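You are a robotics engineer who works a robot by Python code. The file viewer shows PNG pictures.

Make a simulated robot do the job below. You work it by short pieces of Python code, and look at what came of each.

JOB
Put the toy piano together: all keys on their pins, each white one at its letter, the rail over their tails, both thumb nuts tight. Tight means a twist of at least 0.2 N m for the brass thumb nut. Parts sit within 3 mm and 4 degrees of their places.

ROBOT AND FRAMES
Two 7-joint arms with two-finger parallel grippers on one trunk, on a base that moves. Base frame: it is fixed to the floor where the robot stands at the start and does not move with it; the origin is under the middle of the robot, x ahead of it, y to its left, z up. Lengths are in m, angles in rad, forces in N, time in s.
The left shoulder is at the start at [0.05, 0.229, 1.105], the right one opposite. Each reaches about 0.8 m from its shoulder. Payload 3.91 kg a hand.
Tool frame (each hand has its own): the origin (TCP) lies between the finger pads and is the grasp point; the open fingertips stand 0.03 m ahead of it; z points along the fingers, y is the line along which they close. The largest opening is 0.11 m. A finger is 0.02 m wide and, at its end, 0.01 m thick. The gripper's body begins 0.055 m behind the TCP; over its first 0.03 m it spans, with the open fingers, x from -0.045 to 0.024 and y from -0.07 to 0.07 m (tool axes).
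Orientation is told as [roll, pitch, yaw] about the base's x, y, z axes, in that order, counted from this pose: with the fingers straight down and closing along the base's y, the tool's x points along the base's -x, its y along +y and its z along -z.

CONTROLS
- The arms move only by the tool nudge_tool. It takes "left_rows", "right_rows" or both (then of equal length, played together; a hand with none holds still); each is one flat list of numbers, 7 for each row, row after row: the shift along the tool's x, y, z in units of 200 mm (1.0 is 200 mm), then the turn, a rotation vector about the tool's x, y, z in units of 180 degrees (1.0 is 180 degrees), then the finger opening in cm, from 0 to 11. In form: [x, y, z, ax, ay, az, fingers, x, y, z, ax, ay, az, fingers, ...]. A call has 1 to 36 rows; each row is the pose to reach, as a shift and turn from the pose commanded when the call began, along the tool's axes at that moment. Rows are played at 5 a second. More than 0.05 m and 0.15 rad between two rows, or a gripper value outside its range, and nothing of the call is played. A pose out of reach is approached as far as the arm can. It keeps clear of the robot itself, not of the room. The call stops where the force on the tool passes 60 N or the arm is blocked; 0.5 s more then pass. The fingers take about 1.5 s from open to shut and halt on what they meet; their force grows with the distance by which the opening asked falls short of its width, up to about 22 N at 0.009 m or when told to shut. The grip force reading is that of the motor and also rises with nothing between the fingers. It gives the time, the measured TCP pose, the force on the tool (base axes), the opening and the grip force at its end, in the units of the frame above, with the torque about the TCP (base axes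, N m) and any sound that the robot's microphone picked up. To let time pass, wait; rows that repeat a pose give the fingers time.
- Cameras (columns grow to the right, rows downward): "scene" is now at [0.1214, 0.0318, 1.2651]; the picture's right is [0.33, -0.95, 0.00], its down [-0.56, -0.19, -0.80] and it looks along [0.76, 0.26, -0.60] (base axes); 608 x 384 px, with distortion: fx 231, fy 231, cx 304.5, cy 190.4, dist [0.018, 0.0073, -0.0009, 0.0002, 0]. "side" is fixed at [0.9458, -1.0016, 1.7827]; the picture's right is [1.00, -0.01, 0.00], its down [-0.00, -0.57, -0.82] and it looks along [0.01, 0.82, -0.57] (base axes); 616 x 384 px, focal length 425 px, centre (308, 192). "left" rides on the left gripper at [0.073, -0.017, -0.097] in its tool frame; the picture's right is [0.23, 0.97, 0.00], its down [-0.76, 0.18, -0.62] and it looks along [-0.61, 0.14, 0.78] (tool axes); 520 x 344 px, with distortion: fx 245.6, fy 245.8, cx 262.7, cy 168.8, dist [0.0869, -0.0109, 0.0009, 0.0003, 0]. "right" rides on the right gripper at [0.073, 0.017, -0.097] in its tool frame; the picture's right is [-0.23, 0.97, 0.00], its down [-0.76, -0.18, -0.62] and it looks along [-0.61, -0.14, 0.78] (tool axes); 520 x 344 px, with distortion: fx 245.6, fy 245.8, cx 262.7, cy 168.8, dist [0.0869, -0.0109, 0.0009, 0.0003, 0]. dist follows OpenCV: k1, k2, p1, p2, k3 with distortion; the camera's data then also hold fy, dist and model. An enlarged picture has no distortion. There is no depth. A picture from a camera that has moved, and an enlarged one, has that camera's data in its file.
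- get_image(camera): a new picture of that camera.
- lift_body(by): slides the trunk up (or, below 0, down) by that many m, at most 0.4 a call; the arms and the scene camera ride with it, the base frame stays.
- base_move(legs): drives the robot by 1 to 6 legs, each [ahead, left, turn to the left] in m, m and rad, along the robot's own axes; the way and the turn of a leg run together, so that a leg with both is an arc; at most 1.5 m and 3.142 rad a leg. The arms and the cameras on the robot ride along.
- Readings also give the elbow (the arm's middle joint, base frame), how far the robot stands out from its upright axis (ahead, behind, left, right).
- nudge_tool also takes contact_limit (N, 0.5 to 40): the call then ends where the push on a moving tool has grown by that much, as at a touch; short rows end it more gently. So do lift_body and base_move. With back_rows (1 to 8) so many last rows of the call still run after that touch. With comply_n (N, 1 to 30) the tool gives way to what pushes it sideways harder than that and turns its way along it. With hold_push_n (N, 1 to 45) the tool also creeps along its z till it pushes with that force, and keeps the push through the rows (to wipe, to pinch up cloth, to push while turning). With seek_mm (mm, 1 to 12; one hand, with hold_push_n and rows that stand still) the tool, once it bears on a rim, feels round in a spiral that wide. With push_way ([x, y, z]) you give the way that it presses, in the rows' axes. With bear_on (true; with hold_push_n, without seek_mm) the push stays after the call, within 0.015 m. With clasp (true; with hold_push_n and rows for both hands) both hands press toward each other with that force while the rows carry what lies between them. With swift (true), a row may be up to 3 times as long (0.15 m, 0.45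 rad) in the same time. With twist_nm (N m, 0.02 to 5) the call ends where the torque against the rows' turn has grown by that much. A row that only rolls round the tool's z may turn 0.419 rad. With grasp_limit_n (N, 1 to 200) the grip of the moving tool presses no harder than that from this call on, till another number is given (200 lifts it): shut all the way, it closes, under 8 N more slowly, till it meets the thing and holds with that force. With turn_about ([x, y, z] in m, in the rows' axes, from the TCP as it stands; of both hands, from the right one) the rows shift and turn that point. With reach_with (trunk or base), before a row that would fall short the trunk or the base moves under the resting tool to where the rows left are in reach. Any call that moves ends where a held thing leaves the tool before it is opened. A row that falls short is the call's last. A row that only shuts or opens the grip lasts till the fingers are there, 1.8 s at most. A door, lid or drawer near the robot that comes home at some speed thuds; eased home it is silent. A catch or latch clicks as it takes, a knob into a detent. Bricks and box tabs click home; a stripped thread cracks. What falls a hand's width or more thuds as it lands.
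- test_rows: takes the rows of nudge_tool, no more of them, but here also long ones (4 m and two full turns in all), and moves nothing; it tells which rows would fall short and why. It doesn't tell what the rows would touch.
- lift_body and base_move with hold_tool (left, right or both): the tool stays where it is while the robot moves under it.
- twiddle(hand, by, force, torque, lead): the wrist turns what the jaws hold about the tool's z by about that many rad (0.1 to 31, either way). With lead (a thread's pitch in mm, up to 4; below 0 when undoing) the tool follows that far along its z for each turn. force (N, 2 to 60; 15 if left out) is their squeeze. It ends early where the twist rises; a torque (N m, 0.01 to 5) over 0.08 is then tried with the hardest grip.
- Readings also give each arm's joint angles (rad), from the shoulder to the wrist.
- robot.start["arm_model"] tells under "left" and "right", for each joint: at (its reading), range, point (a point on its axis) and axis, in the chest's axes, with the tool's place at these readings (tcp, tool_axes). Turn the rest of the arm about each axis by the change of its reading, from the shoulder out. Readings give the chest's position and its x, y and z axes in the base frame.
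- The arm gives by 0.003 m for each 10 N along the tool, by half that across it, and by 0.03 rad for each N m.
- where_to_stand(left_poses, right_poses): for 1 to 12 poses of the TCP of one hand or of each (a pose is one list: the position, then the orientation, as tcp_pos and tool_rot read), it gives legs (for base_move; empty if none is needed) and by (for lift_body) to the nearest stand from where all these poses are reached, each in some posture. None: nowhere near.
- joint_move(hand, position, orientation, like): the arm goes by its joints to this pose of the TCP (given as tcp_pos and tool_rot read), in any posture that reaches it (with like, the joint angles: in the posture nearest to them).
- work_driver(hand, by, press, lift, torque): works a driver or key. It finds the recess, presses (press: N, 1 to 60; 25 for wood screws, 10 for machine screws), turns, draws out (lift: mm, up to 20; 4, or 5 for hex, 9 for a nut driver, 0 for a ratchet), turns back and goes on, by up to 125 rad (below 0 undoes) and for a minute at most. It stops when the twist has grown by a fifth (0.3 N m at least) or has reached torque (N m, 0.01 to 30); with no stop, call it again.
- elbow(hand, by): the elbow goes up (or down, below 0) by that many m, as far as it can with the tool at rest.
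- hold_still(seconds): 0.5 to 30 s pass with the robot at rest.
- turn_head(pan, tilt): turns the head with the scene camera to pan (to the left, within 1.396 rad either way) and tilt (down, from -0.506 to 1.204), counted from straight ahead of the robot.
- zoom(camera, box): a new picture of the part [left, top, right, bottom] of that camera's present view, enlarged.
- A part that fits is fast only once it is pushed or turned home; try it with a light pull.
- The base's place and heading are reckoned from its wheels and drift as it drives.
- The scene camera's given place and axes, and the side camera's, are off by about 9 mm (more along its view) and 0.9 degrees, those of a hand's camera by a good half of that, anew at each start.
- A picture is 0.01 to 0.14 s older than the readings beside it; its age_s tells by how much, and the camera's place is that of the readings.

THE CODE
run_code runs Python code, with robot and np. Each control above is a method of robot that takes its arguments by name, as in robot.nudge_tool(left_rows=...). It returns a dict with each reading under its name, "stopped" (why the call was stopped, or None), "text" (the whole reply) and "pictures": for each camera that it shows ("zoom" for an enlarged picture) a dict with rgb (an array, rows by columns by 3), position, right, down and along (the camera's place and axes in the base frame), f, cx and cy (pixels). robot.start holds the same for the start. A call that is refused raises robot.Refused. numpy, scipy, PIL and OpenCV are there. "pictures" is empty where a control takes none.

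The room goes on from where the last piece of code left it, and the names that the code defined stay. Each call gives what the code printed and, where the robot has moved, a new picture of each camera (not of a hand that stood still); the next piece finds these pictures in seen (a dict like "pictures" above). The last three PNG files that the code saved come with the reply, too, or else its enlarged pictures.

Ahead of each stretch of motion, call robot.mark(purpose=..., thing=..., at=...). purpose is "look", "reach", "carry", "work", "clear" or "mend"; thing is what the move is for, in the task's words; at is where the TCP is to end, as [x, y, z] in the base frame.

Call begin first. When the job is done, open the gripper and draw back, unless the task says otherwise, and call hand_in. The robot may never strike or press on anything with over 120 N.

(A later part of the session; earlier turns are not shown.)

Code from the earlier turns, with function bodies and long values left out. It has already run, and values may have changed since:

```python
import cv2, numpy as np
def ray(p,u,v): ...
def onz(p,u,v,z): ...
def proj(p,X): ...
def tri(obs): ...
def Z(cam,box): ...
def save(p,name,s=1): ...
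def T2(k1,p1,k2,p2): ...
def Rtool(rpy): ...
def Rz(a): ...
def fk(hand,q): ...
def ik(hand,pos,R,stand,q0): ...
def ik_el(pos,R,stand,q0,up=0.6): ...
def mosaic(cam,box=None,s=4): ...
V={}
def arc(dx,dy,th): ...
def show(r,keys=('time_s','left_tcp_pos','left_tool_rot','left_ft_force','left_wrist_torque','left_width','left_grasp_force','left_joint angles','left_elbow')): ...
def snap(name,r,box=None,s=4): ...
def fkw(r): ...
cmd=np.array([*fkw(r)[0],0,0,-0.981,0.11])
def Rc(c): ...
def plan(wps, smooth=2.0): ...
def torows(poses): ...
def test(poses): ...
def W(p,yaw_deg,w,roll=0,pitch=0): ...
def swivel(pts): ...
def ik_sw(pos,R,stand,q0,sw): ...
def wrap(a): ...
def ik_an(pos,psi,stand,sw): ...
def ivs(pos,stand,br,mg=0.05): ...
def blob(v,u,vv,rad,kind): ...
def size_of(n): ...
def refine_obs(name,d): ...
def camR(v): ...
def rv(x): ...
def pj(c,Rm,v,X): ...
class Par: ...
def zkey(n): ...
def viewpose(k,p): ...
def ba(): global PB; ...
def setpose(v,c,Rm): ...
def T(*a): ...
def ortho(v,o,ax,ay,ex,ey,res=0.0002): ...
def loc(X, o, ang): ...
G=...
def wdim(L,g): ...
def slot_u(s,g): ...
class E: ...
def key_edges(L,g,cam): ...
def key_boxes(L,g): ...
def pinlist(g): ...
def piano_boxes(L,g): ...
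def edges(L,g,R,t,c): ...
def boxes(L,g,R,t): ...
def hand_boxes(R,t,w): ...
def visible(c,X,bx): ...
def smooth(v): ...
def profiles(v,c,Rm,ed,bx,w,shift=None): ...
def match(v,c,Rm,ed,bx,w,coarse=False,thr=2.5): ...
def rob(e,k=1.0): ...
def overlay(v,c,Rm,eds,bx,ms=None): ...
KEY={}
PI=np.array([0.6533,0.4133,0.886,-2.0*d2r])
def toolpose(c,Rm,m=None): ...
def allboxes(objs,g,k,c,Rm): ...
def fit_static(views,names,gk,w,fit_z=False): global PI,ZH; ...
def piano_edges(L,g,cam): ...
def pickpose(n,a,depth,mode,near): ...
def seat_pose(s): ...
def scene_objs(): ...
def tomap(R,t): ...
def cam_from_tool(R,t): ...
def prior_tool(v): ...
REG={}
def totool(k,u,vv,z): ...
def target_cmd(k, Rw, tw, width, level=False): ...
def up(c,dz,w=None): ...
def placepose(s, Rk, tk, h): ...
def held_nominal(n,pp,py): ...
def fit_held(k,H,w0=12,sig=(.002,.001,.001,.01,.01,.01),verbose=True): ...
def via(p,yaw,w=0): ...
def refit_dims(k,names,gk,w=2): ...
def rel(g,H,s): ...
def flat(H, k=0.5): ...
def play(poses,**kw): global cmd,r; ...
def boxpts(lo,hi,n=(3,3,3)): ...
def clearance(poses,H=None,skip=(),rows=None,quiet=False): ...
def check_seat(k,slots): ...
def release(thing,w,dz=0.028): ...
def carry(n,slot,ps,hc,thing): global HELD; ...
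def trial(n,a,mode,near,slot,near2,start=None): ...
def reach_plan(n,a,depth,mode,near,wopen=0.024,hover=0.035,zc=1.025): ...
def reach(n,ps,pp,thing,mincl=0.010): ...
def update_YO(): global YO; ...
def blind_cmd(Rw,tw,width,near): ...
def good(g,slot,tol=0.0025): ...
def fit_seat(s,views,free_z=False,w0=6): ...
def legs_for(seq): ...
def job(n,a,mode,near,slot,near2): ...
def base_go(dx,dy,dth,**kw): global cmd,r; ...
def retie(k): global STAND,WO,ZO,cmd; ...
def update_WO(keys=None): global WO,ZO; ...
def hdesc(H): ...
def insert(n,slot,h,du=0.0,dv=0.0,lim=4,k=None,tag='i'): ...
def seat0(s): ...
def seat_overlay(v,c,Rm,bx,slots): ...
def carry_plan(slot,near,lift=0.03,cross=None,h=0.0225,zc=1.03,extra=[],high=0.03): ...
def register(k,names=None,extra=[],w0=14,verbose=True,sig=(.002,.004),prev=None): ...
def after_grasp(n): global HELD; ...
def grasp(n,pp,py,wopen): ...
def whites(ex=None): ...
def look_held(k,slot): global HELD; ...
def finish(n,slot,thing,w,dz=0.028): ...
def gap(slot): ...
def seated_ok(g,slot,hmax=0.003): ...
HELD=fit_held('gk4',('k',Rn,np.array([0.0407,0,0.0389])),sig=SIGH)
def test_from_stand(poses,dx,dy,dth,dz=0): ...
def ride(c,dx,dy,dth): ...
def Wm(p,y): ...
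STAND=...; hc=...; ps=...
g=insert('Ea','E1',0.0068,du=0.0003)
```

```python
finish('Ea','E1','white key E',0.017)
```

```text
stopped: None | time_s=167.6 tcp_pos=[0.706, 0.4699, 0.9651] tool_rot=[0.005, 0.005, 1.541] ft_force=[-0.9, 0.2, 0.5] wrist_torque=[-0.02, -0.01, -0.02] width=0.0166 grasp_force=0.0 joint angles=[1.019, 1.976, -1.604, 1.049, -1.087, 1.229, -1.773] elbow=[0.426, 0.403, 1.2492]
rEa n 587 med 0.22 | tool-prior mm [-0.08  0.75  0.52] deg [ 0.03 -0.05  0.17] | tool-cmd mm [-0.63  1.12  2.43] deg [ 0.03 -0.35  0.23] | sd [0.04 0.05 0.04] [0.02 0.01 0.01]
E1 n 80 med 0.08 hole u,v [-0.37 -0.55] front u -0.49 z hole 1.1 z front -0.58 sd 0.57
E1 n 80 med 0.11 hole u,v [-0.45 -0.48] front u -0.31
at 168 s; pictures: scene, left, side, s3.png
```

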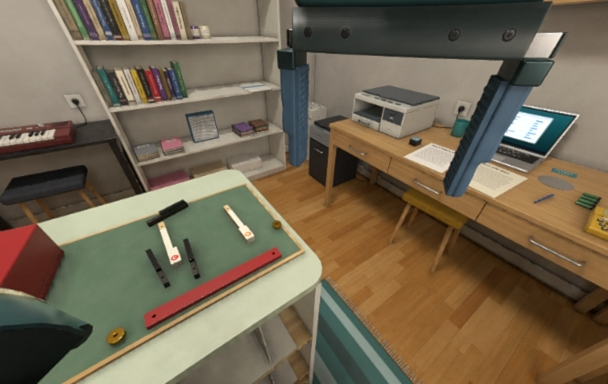

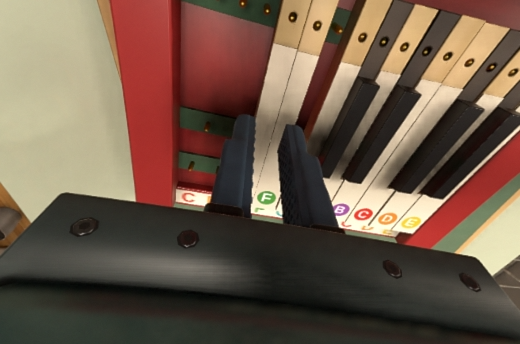

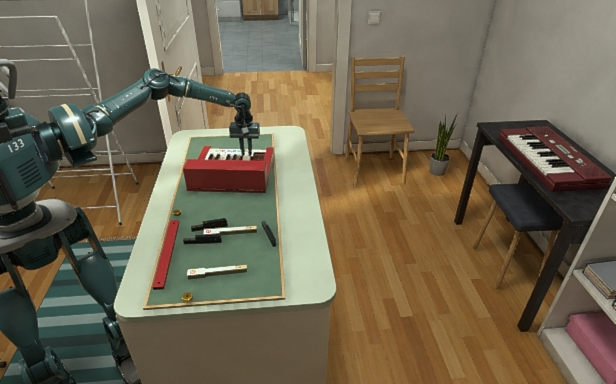

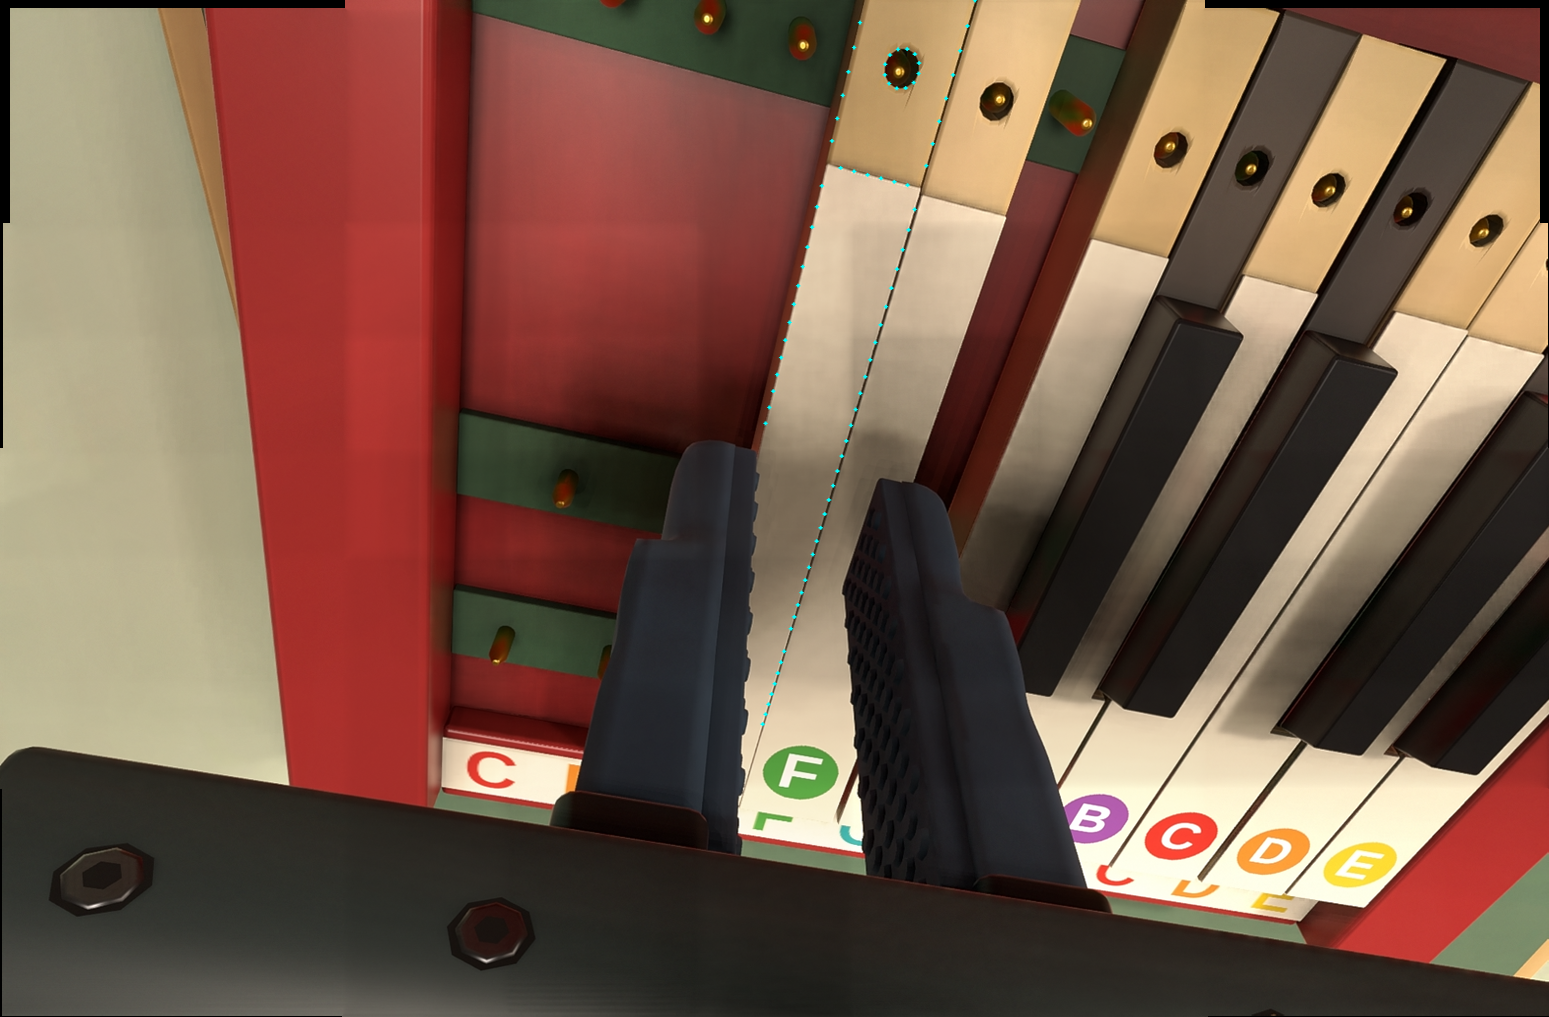

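```python
ps,pp,py=reach_plan('Ca',50,4.0,'T',180,0.024) if False else (None,None,None)
print(KEY.keys(), cmd)
```

```text
dict_keys(['Ca', 'Da', 'k1', 'k2', 'k3']) [ 0.7064  0.4687  0.9632 -0.0039  0.0078  1.5417  0.017 ]
at 168 s; pictures: none, as the robot has not moved
```

```python
ps,pp,py=reach_plan('Ca',50,4.2,'T',180,0.024)
print(pp,py,len(ps))
ok=reach('Ca',ps,pp,'white key C')
```

```text
[0.7162 0.0724 0.9113] 187.45860489490724 17
1:31 2:41 3:59 4:44 5:27 6:26 7:27 8:28 9:28 10:32 11:50 12:74 13:67 14:51 15:40 16:32 17:30
17 rows: every row is in reach
stopped: None | time_s=171.6 tcp_pos=[0.7151, 0.0756, 0.9456] tool_rot=[0.002, 0.007, -3.006] ft_force=[-0.4, 0.2, 0.3] wrist_torque=[0.01, 0.01, -0.01] width=0.0236 grasp_force=0.0 joint angles=[0.649, 1.422, -0.723, 1.595, -1.696, 1.503, 1.101] elbow=[0.5267, 0.3101, 1.1572]
hCa n 192 med 0.2 | tool-prior mm [ 0.5   0.57 -0.3 ] deg [-0.12  0.03  0.32] | tool-cmd mm [ 0.24 -0.02  1.62] deg [-0.11 -0.33  0.44] | sd [0.13 0.06 0.14] [0.02 0.05 0.01]
at 172 s; pictures: scene, left, side, s2.png
```

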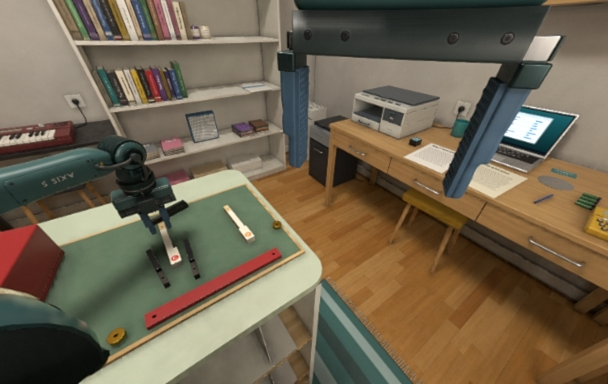

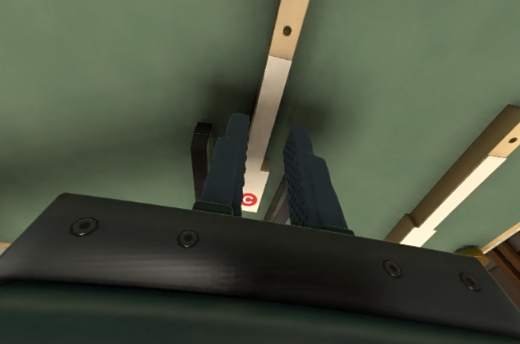

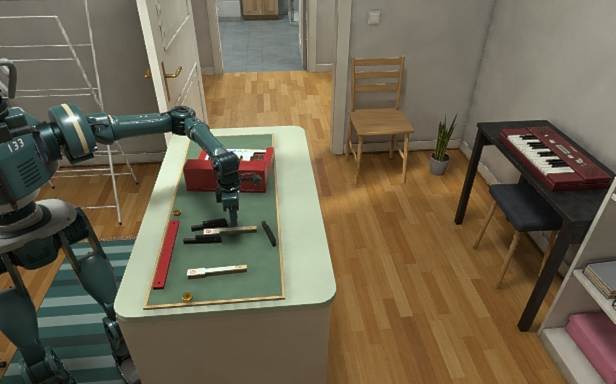

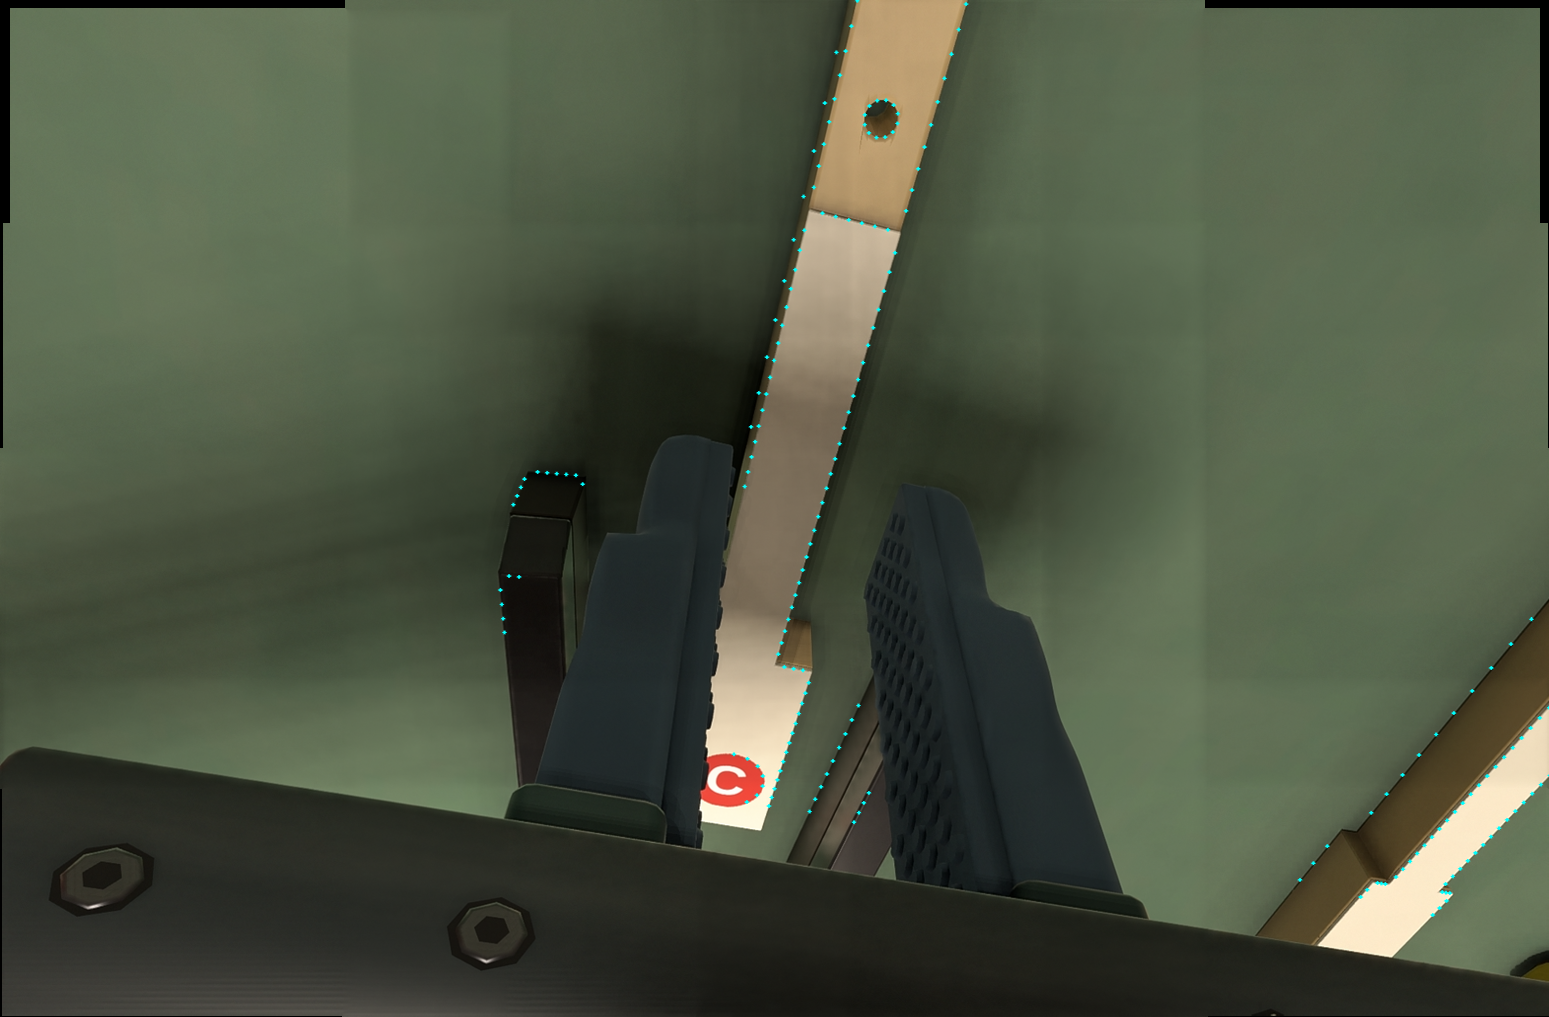

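```python
if grasp('Ca',pp,py,0.024):
    STAND+=['hCa'];update_WO()
    ps,hc=carry_plan('C1',90,h=0.023);print(min(clearance(ps,HELD,skip=['Ca'])));test(ps)
```

```text
1:29 2:24 3:16 4:12finger-mat
stopped: None | time_s=173.3 tcp_pos=[0.7148, 0.0764, 0.9107] tool_rot=[-0.007, 0.001, -3.018] ft_force=[-0.7, 0.6, -0.6] wrist_torque=[-0.03, 0.02, 0.02] width=0.0138 grasp_force=22.1 joint angles=[0.604, 1.388, -0.752, 1.557, -1.723, 1.435, 1.082] elbow=[0.528, 0.3046, 1.1484]
gCa n 24 med 0.26 | tool-prior mm [ 0.44  0.1  -0.46] deg [-0.04 -0.04  0.04] | tool-cmd mm [0.77 0.06 1.15] deg [ 0.   -0.34  0.12] | sd [0.33 0.29 0.34] [0.09 0.1  0.11]
from scene ('y at tcp 0.06', array([49.45, -0.22, 26.39]), array([-0.11, -0.02, -0.32]))
held n 82 med 0.25 shift mm [ 0.07 -0.2   0.07] deg [-0.15  0.11  0.31] sd [0.06 0.04 0.14] [0.21 0.11 0.04]
('y at tcp -0.20', array([49.53, -0.07, 26.36]), array([-0.15,  0.09,  0.15])) grip depth 4.61
WO [ 0.0001  0.0015 -0.0067] ZO 0.0019 YO 0.24 res 0.97
1:0held-mat 2:7held-mat 3:11held-k1 4:22 5:53 6:79 7:93 8:51 9:21 10:19 11:19 12:19 13:18 14:18 15:17 16:15 17:19 18:28 19:14held-stud 20:9held-P 21:3held-P
(np.float64(0.0), 'held-mat')
21 rows: every row is in reach
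at 173 s; pictures: scene, left, side, s1.png
```

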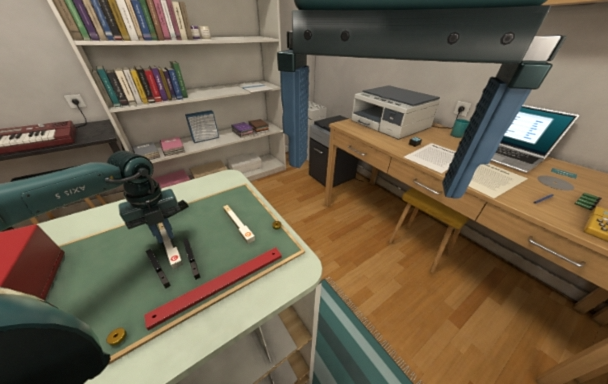

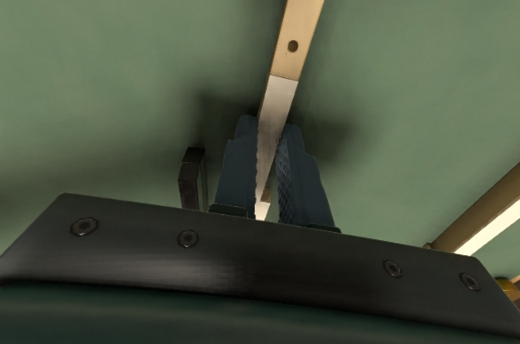

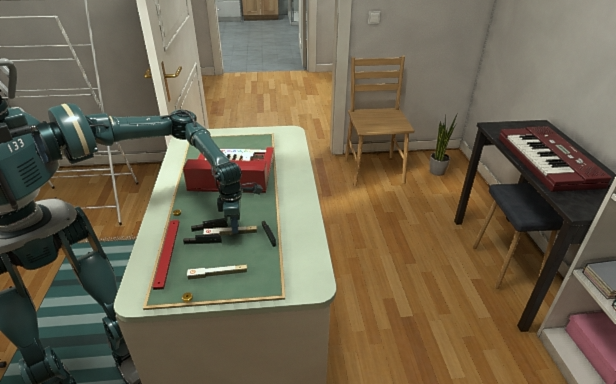

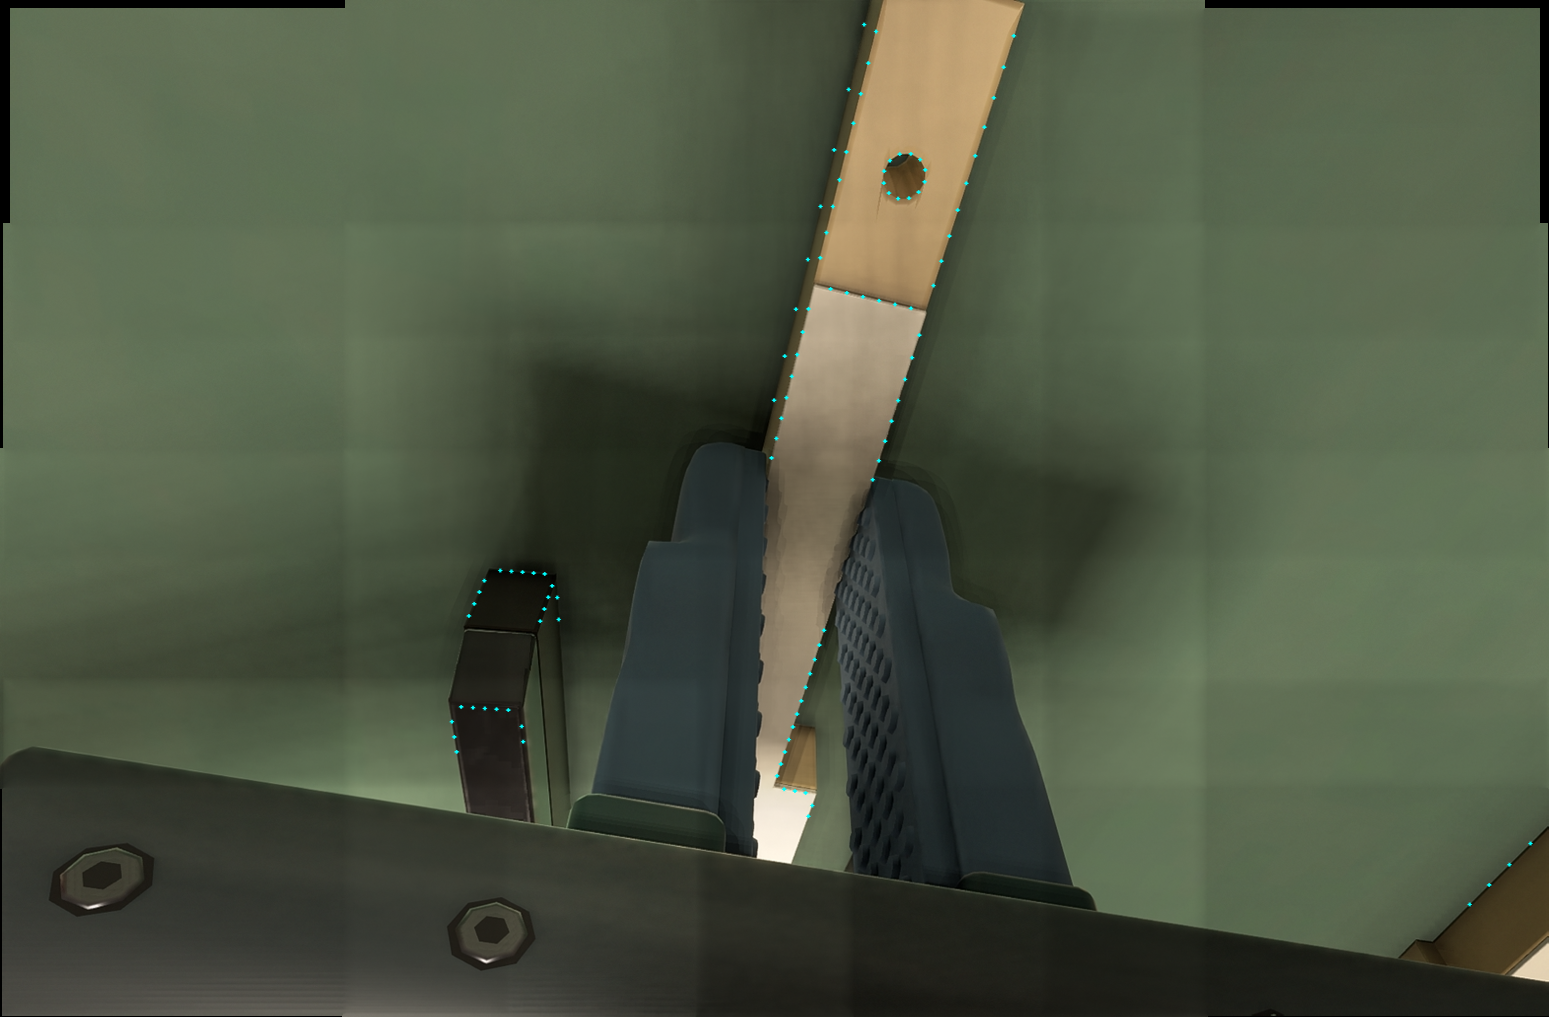

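```python
g=carry('Ca','C1',ps,hc,'white key C');print(good(g,'C1'))
```

```text
stopped: None | time_s=177.9 tcp_pos=[0.7603, 0.4619, 0.9528] tool_rot=[0.0, -0.003, 1.545] ft_force=[0.5, 0.4, -0.7] wrist_torque=[-0.06, -0.02, -0.02] width=0.0137 grasp_force=21.8 joint angles=[0.838, 1.74, -1.459, 0.695, -1.011, 1.286, -1.871] elbow=[0.4834, 0.3674, 1.2161]
held n 78 med 0.11 shift mm [0.04 0.04 0.04] deg [-0.03  0.09 -0.01] sd [0.06 0.03 0.14] [0.15 0.11 0.04]
pCa n 410 med 0.23 | tool-prior mm [-0.76  0.86 -0.49] deg [ 0.04 -0.08  0.28] | tool-cmd mm [-0.36  0.44  1.48] deg [0.17 0.09 0.48] | sd [0.06 0.08 0.08] [0.03 0.02 0.01]
key vs seat: hole mm [-0.24  0.46 22.48] front pin [-0.8   0.46 22.65] deg [0.08 0.12 0.26]
('y at tcp -0.15', array([49.57, -0.04, 26.32]), array([-0.18,  0.18,  0.13]))
True
at 178 s; pictures: scene, left, side, s1.png
```

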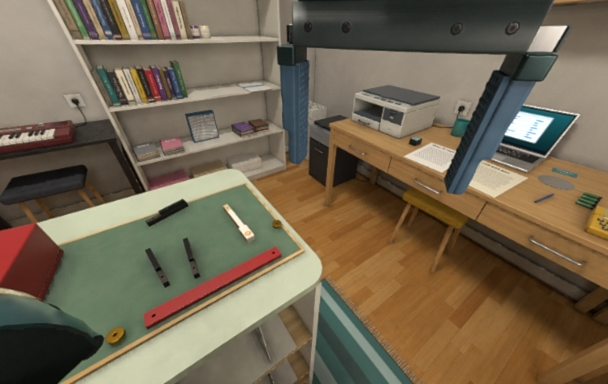

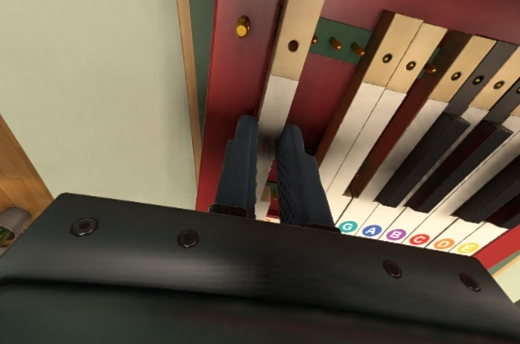

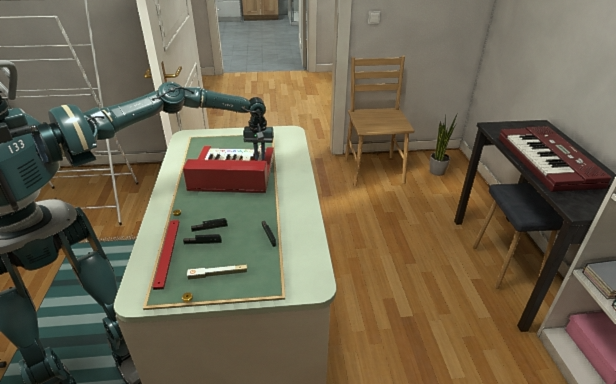

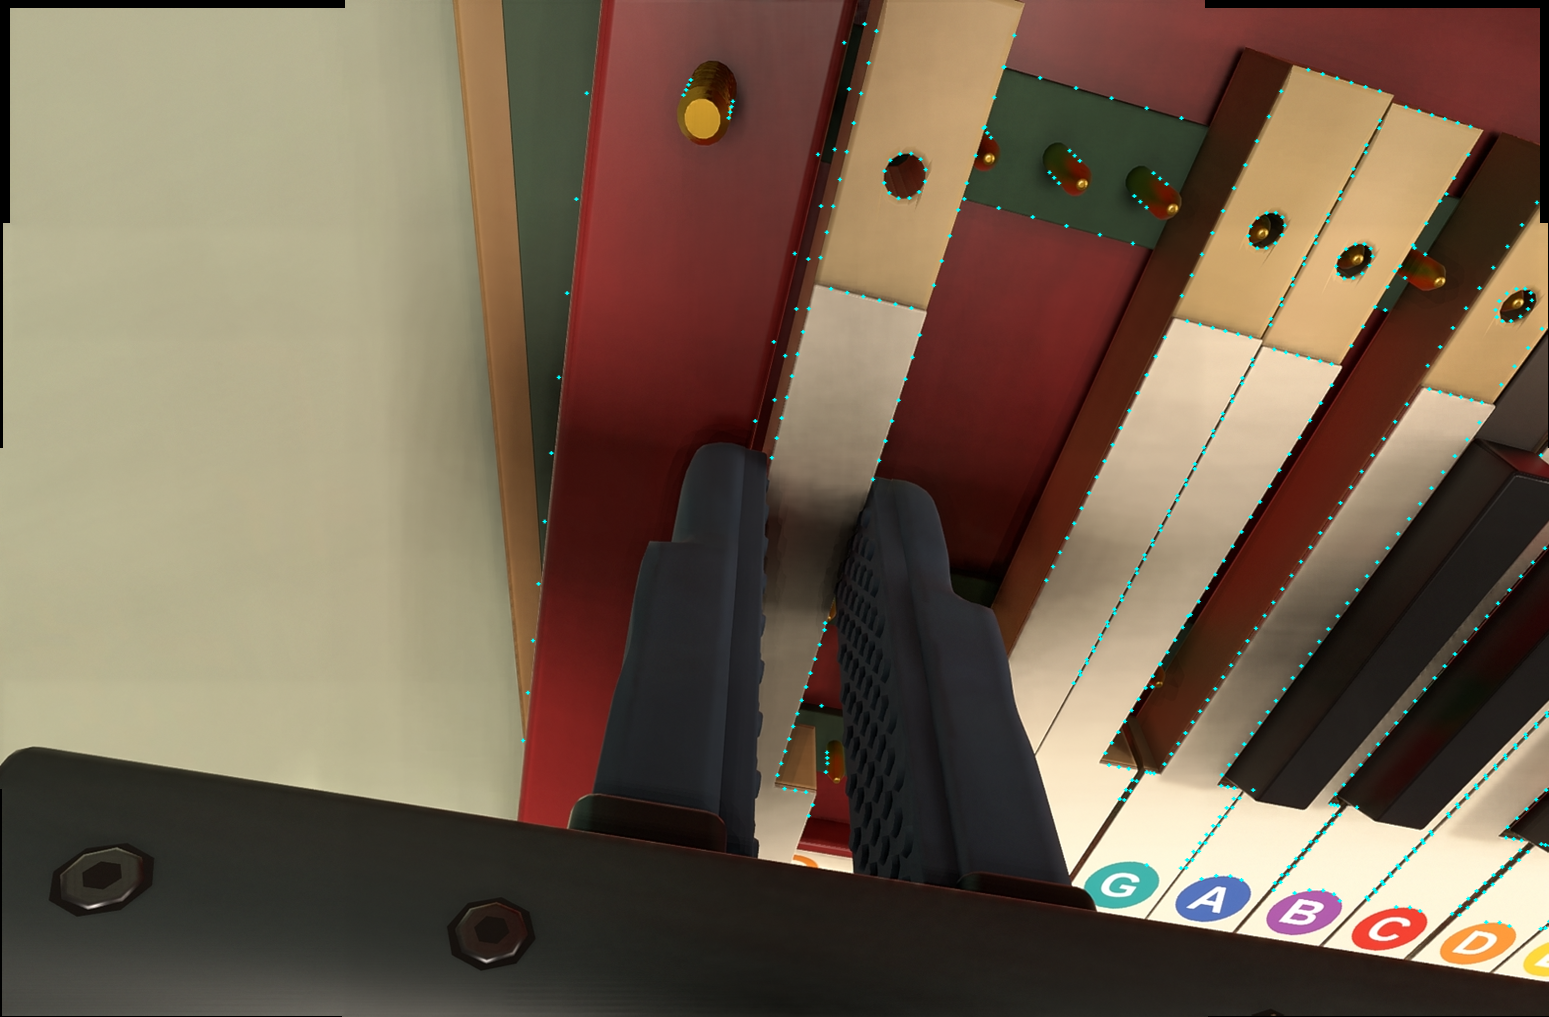

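```python
g=insert('Ca','C1',0.0074,du=-0.0002)
print(seated_ok(g,'C1',0.0095))
```

```text
stopped: None | time_s=179.4 tcp_pos=[0.7606, 0.4617, 0.9373] tool_rot=[-0.007, 0.001, 1.537] ft_force=[0.0, -0.6, -0.2] wrist_torque=[0.0, 0.01, 0.02] width=0.0137 grasp_force=22.1 joint angles=[0.838, 1.724, -1.515, 0.688, -0.958, 1.244, -1.894] elbow=[0.4883, 0.3609, 1.2119]
held n 78 med 0.17 shift mm [ 0.01 -0.01 -0.01] deg [-0.1   0.07  0.  ] sd [0.06 0.03 0.14] [0.18 0.11 0.04]
iCa n 332 med 0.27 | tool-prior mm [-0.21 -0.26  0.85] deg [-0.1  -0.16  0.  ] | tool-cmd mm [-0.24  0.16  2.63] deg [-0.06 -0.18  0.23] | sd [0.06 0.08 0.08] [0.03 0.02 0.02]
key vs seat: hole mm [-0.16 -0.37  8.74] front pin [ 0.39 -0.37  8.25] deg [-0.22 -0.28 -0.25]
('y at tcp -0.16', array([49.58, -0.05, 26.26]), array([-0.28,  0.25,  0.13]))
True
at 179 s; pictures: scene, left, side, s1.png
```

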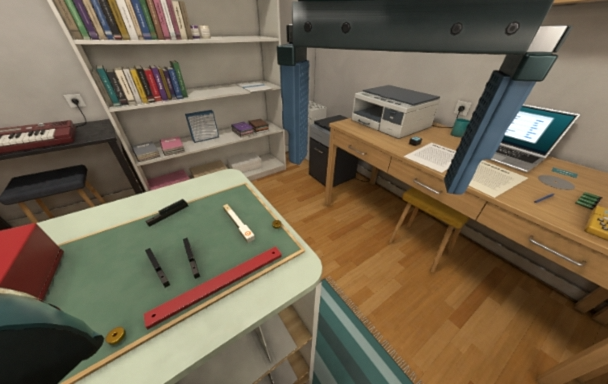

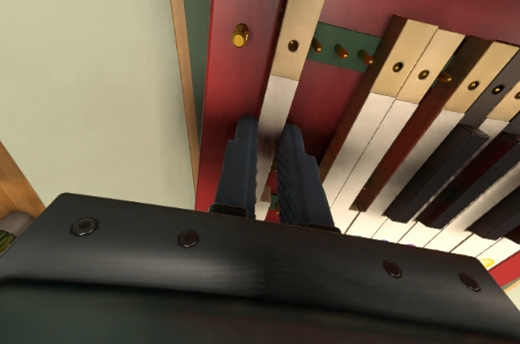

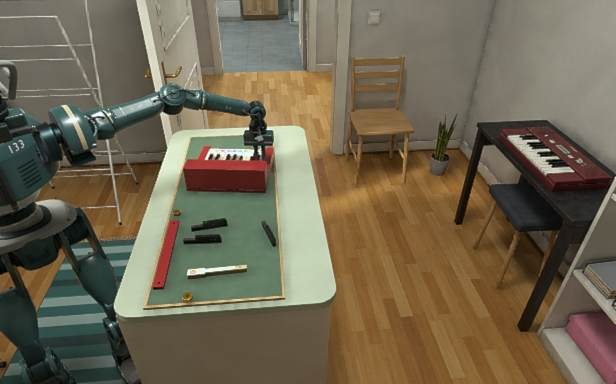

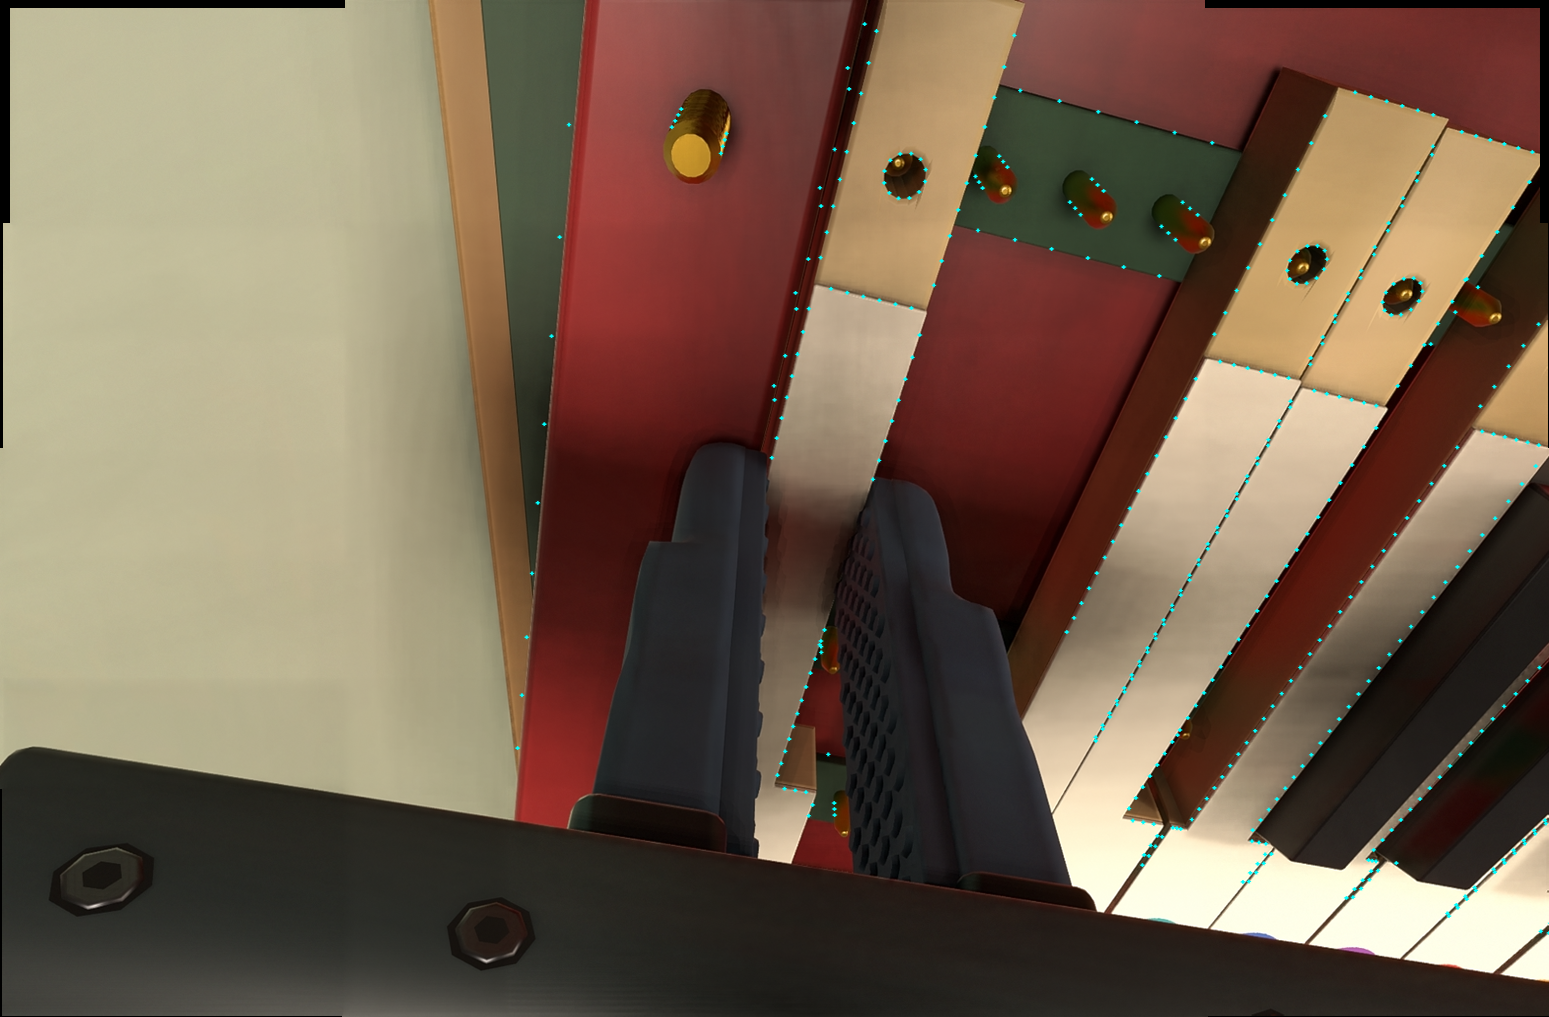

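```python
def rayR(k,u,v_):
    v=V[k];g=REG[k];d=g['Rm']@np.array([(u-v['cx'])/v['f'],(v_-v['cy'])/v['f'],1]);return g['c'],d/np.linalg.norm(d)
def topiano(X): return Rz(PI[3]).T@(X-PI[:3])*1000
def frompiano(u,v_,z): return PI[:3]+Rz(PI[3])@np.array([u,v_,z])/1000
for k,(u,v_),vv in (('pEa',(478,697),G['vw']),('pEa',(590,718),G['vw']),('pEa',(541,540),G['vb']),('pEa',(793,59),0),('iEa',(458,760),G['vw'])):
    o,d=rayR(k,u,v_);o_=topiano(o);d_=Rz(PI[3]).T@d;s=(vv-o_[1])/d_[1];print(k,np.round(o_+d_*s,1))
```

```text
pEa [105.5 126.   10.6]
pEa [ 82.3 126.   11. ]
pEa [95.5 84.  11.8]
pEa [68.5  0.  16.6]
iEa [106.1 126.   11.5]
at 179 s; pictures: none, as the robot has not moved
```

```python
finish('Ca','C1','white key C',0.018)
```

```text
stopped: None | time_s=181.3 tcp_pos=[0.7599, 0.4614, 0.9667] tool_rot=[-0.007, -0.001, 1.535] ft_force=[0.7, 0.0, 0.4] wrist_torque=[0.0, -0.02, 0.0] width=0.0174 grasp_force=0.1 joint angles=[0.829, 1.768, -1.408, 0.717, -1.037, 1.309, -1.868] elbow=[0.4805, 0.3677, 1.2226]
rCa n 527 med 0.23 | tool-prior mm [-0.33 -0.05 -0.14] deg [ 0.01 -0.01  0.13] | tool-cmd mm [-0.41  0.14  2.65] deg [-0.02 -0.17  0.22] | sd [0.05 0.08 0.07] [0.02 0.02 0.01]
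C1 n 92 med 0.1 hole u,v [ 0.29 -0.51] front u -0.19 z hole 1.11 z front 0.01 sd 0.5
C1 n 96 med 0.16 hole u,v [ 0.22 -0.42] front u -0.12
at 181 s; pictures: scene, left, side, s3.png
```

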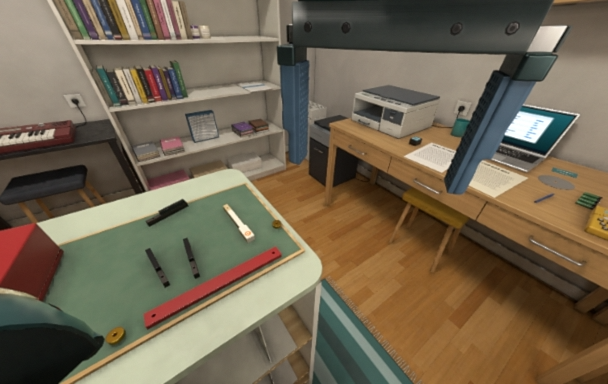

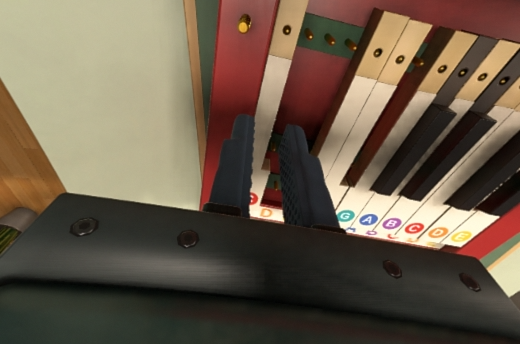

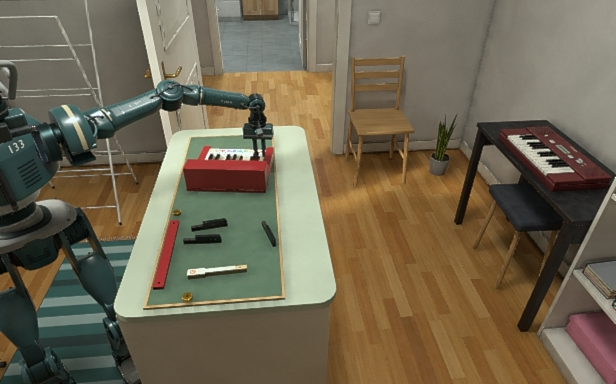

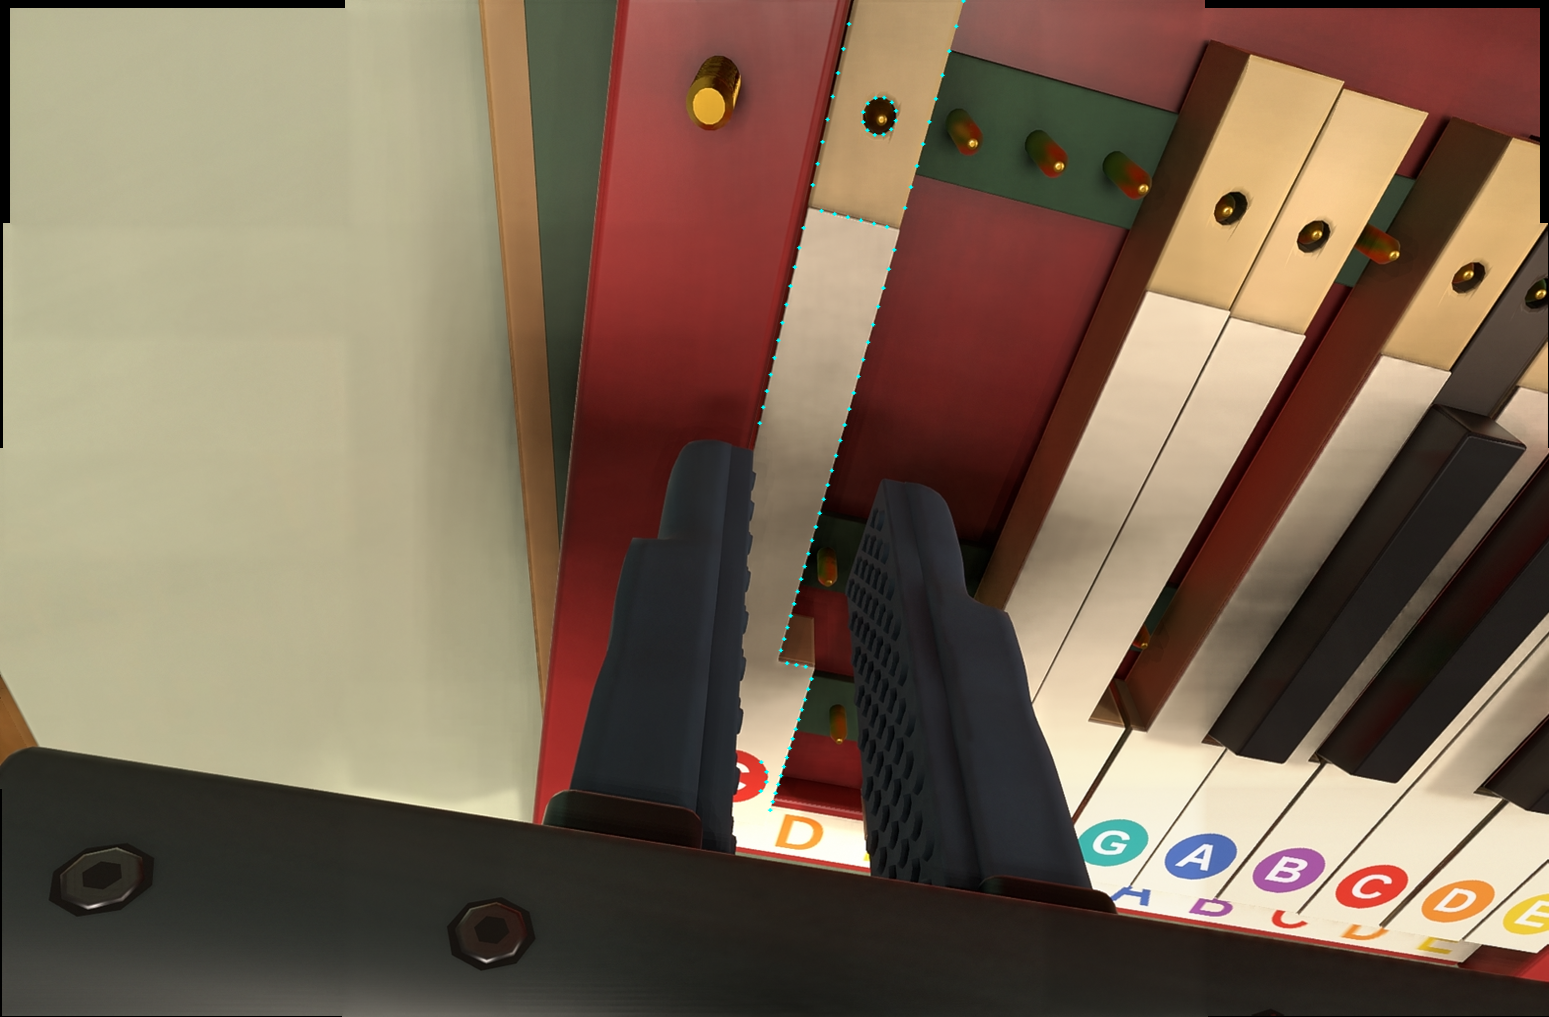

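```python
ps,pp,py=reach_plan('Da',55,5,'T',180,0.024)
print(pp,py,len(ps))
ok=reach('Da',ps,pp,'white key D')
```

```text
[ 0.7012 -0.1097  0.9105] 189.0879509742607 18
1:31 2:38 3:46 4:35 5:26 6:27 7:28 8:31 9:57 10:92 11:79 12:76 13:62 14:57 15:54 16:36 17:30 18:29
18 rows: every row is in reach
stopped: None | time_s=185.7 tcp_pos=[0.6996, -0.1061, 0.9463] tool_rot=[0.001, 0.007, -2.983] ft_force=[-0.3, 0.4, 0.2] wrist_torque=[-0.01, 0.02, 0.05] width=0.0233 grasp_force=0.0 joint angles=[0.995, 0.873, -0.836, 1.344, -1.993, 1.737, 1.302] elbow=[0.5615, 0.1567, 1.091]
hDa n 146 med 0.19 | tool-prior mm [ 0.88 -0.66 -0.91] deg [ 0.09 -0.04  0.36] | tool-cmd mm [-0.04  0.73  1.98] deg [ 0.11 -0.4   0.13] | sd [0.14 0.14 0.14] [0.05 0.05 0.01]
at 186 s; pictures: scene, left, side, s2.png
```

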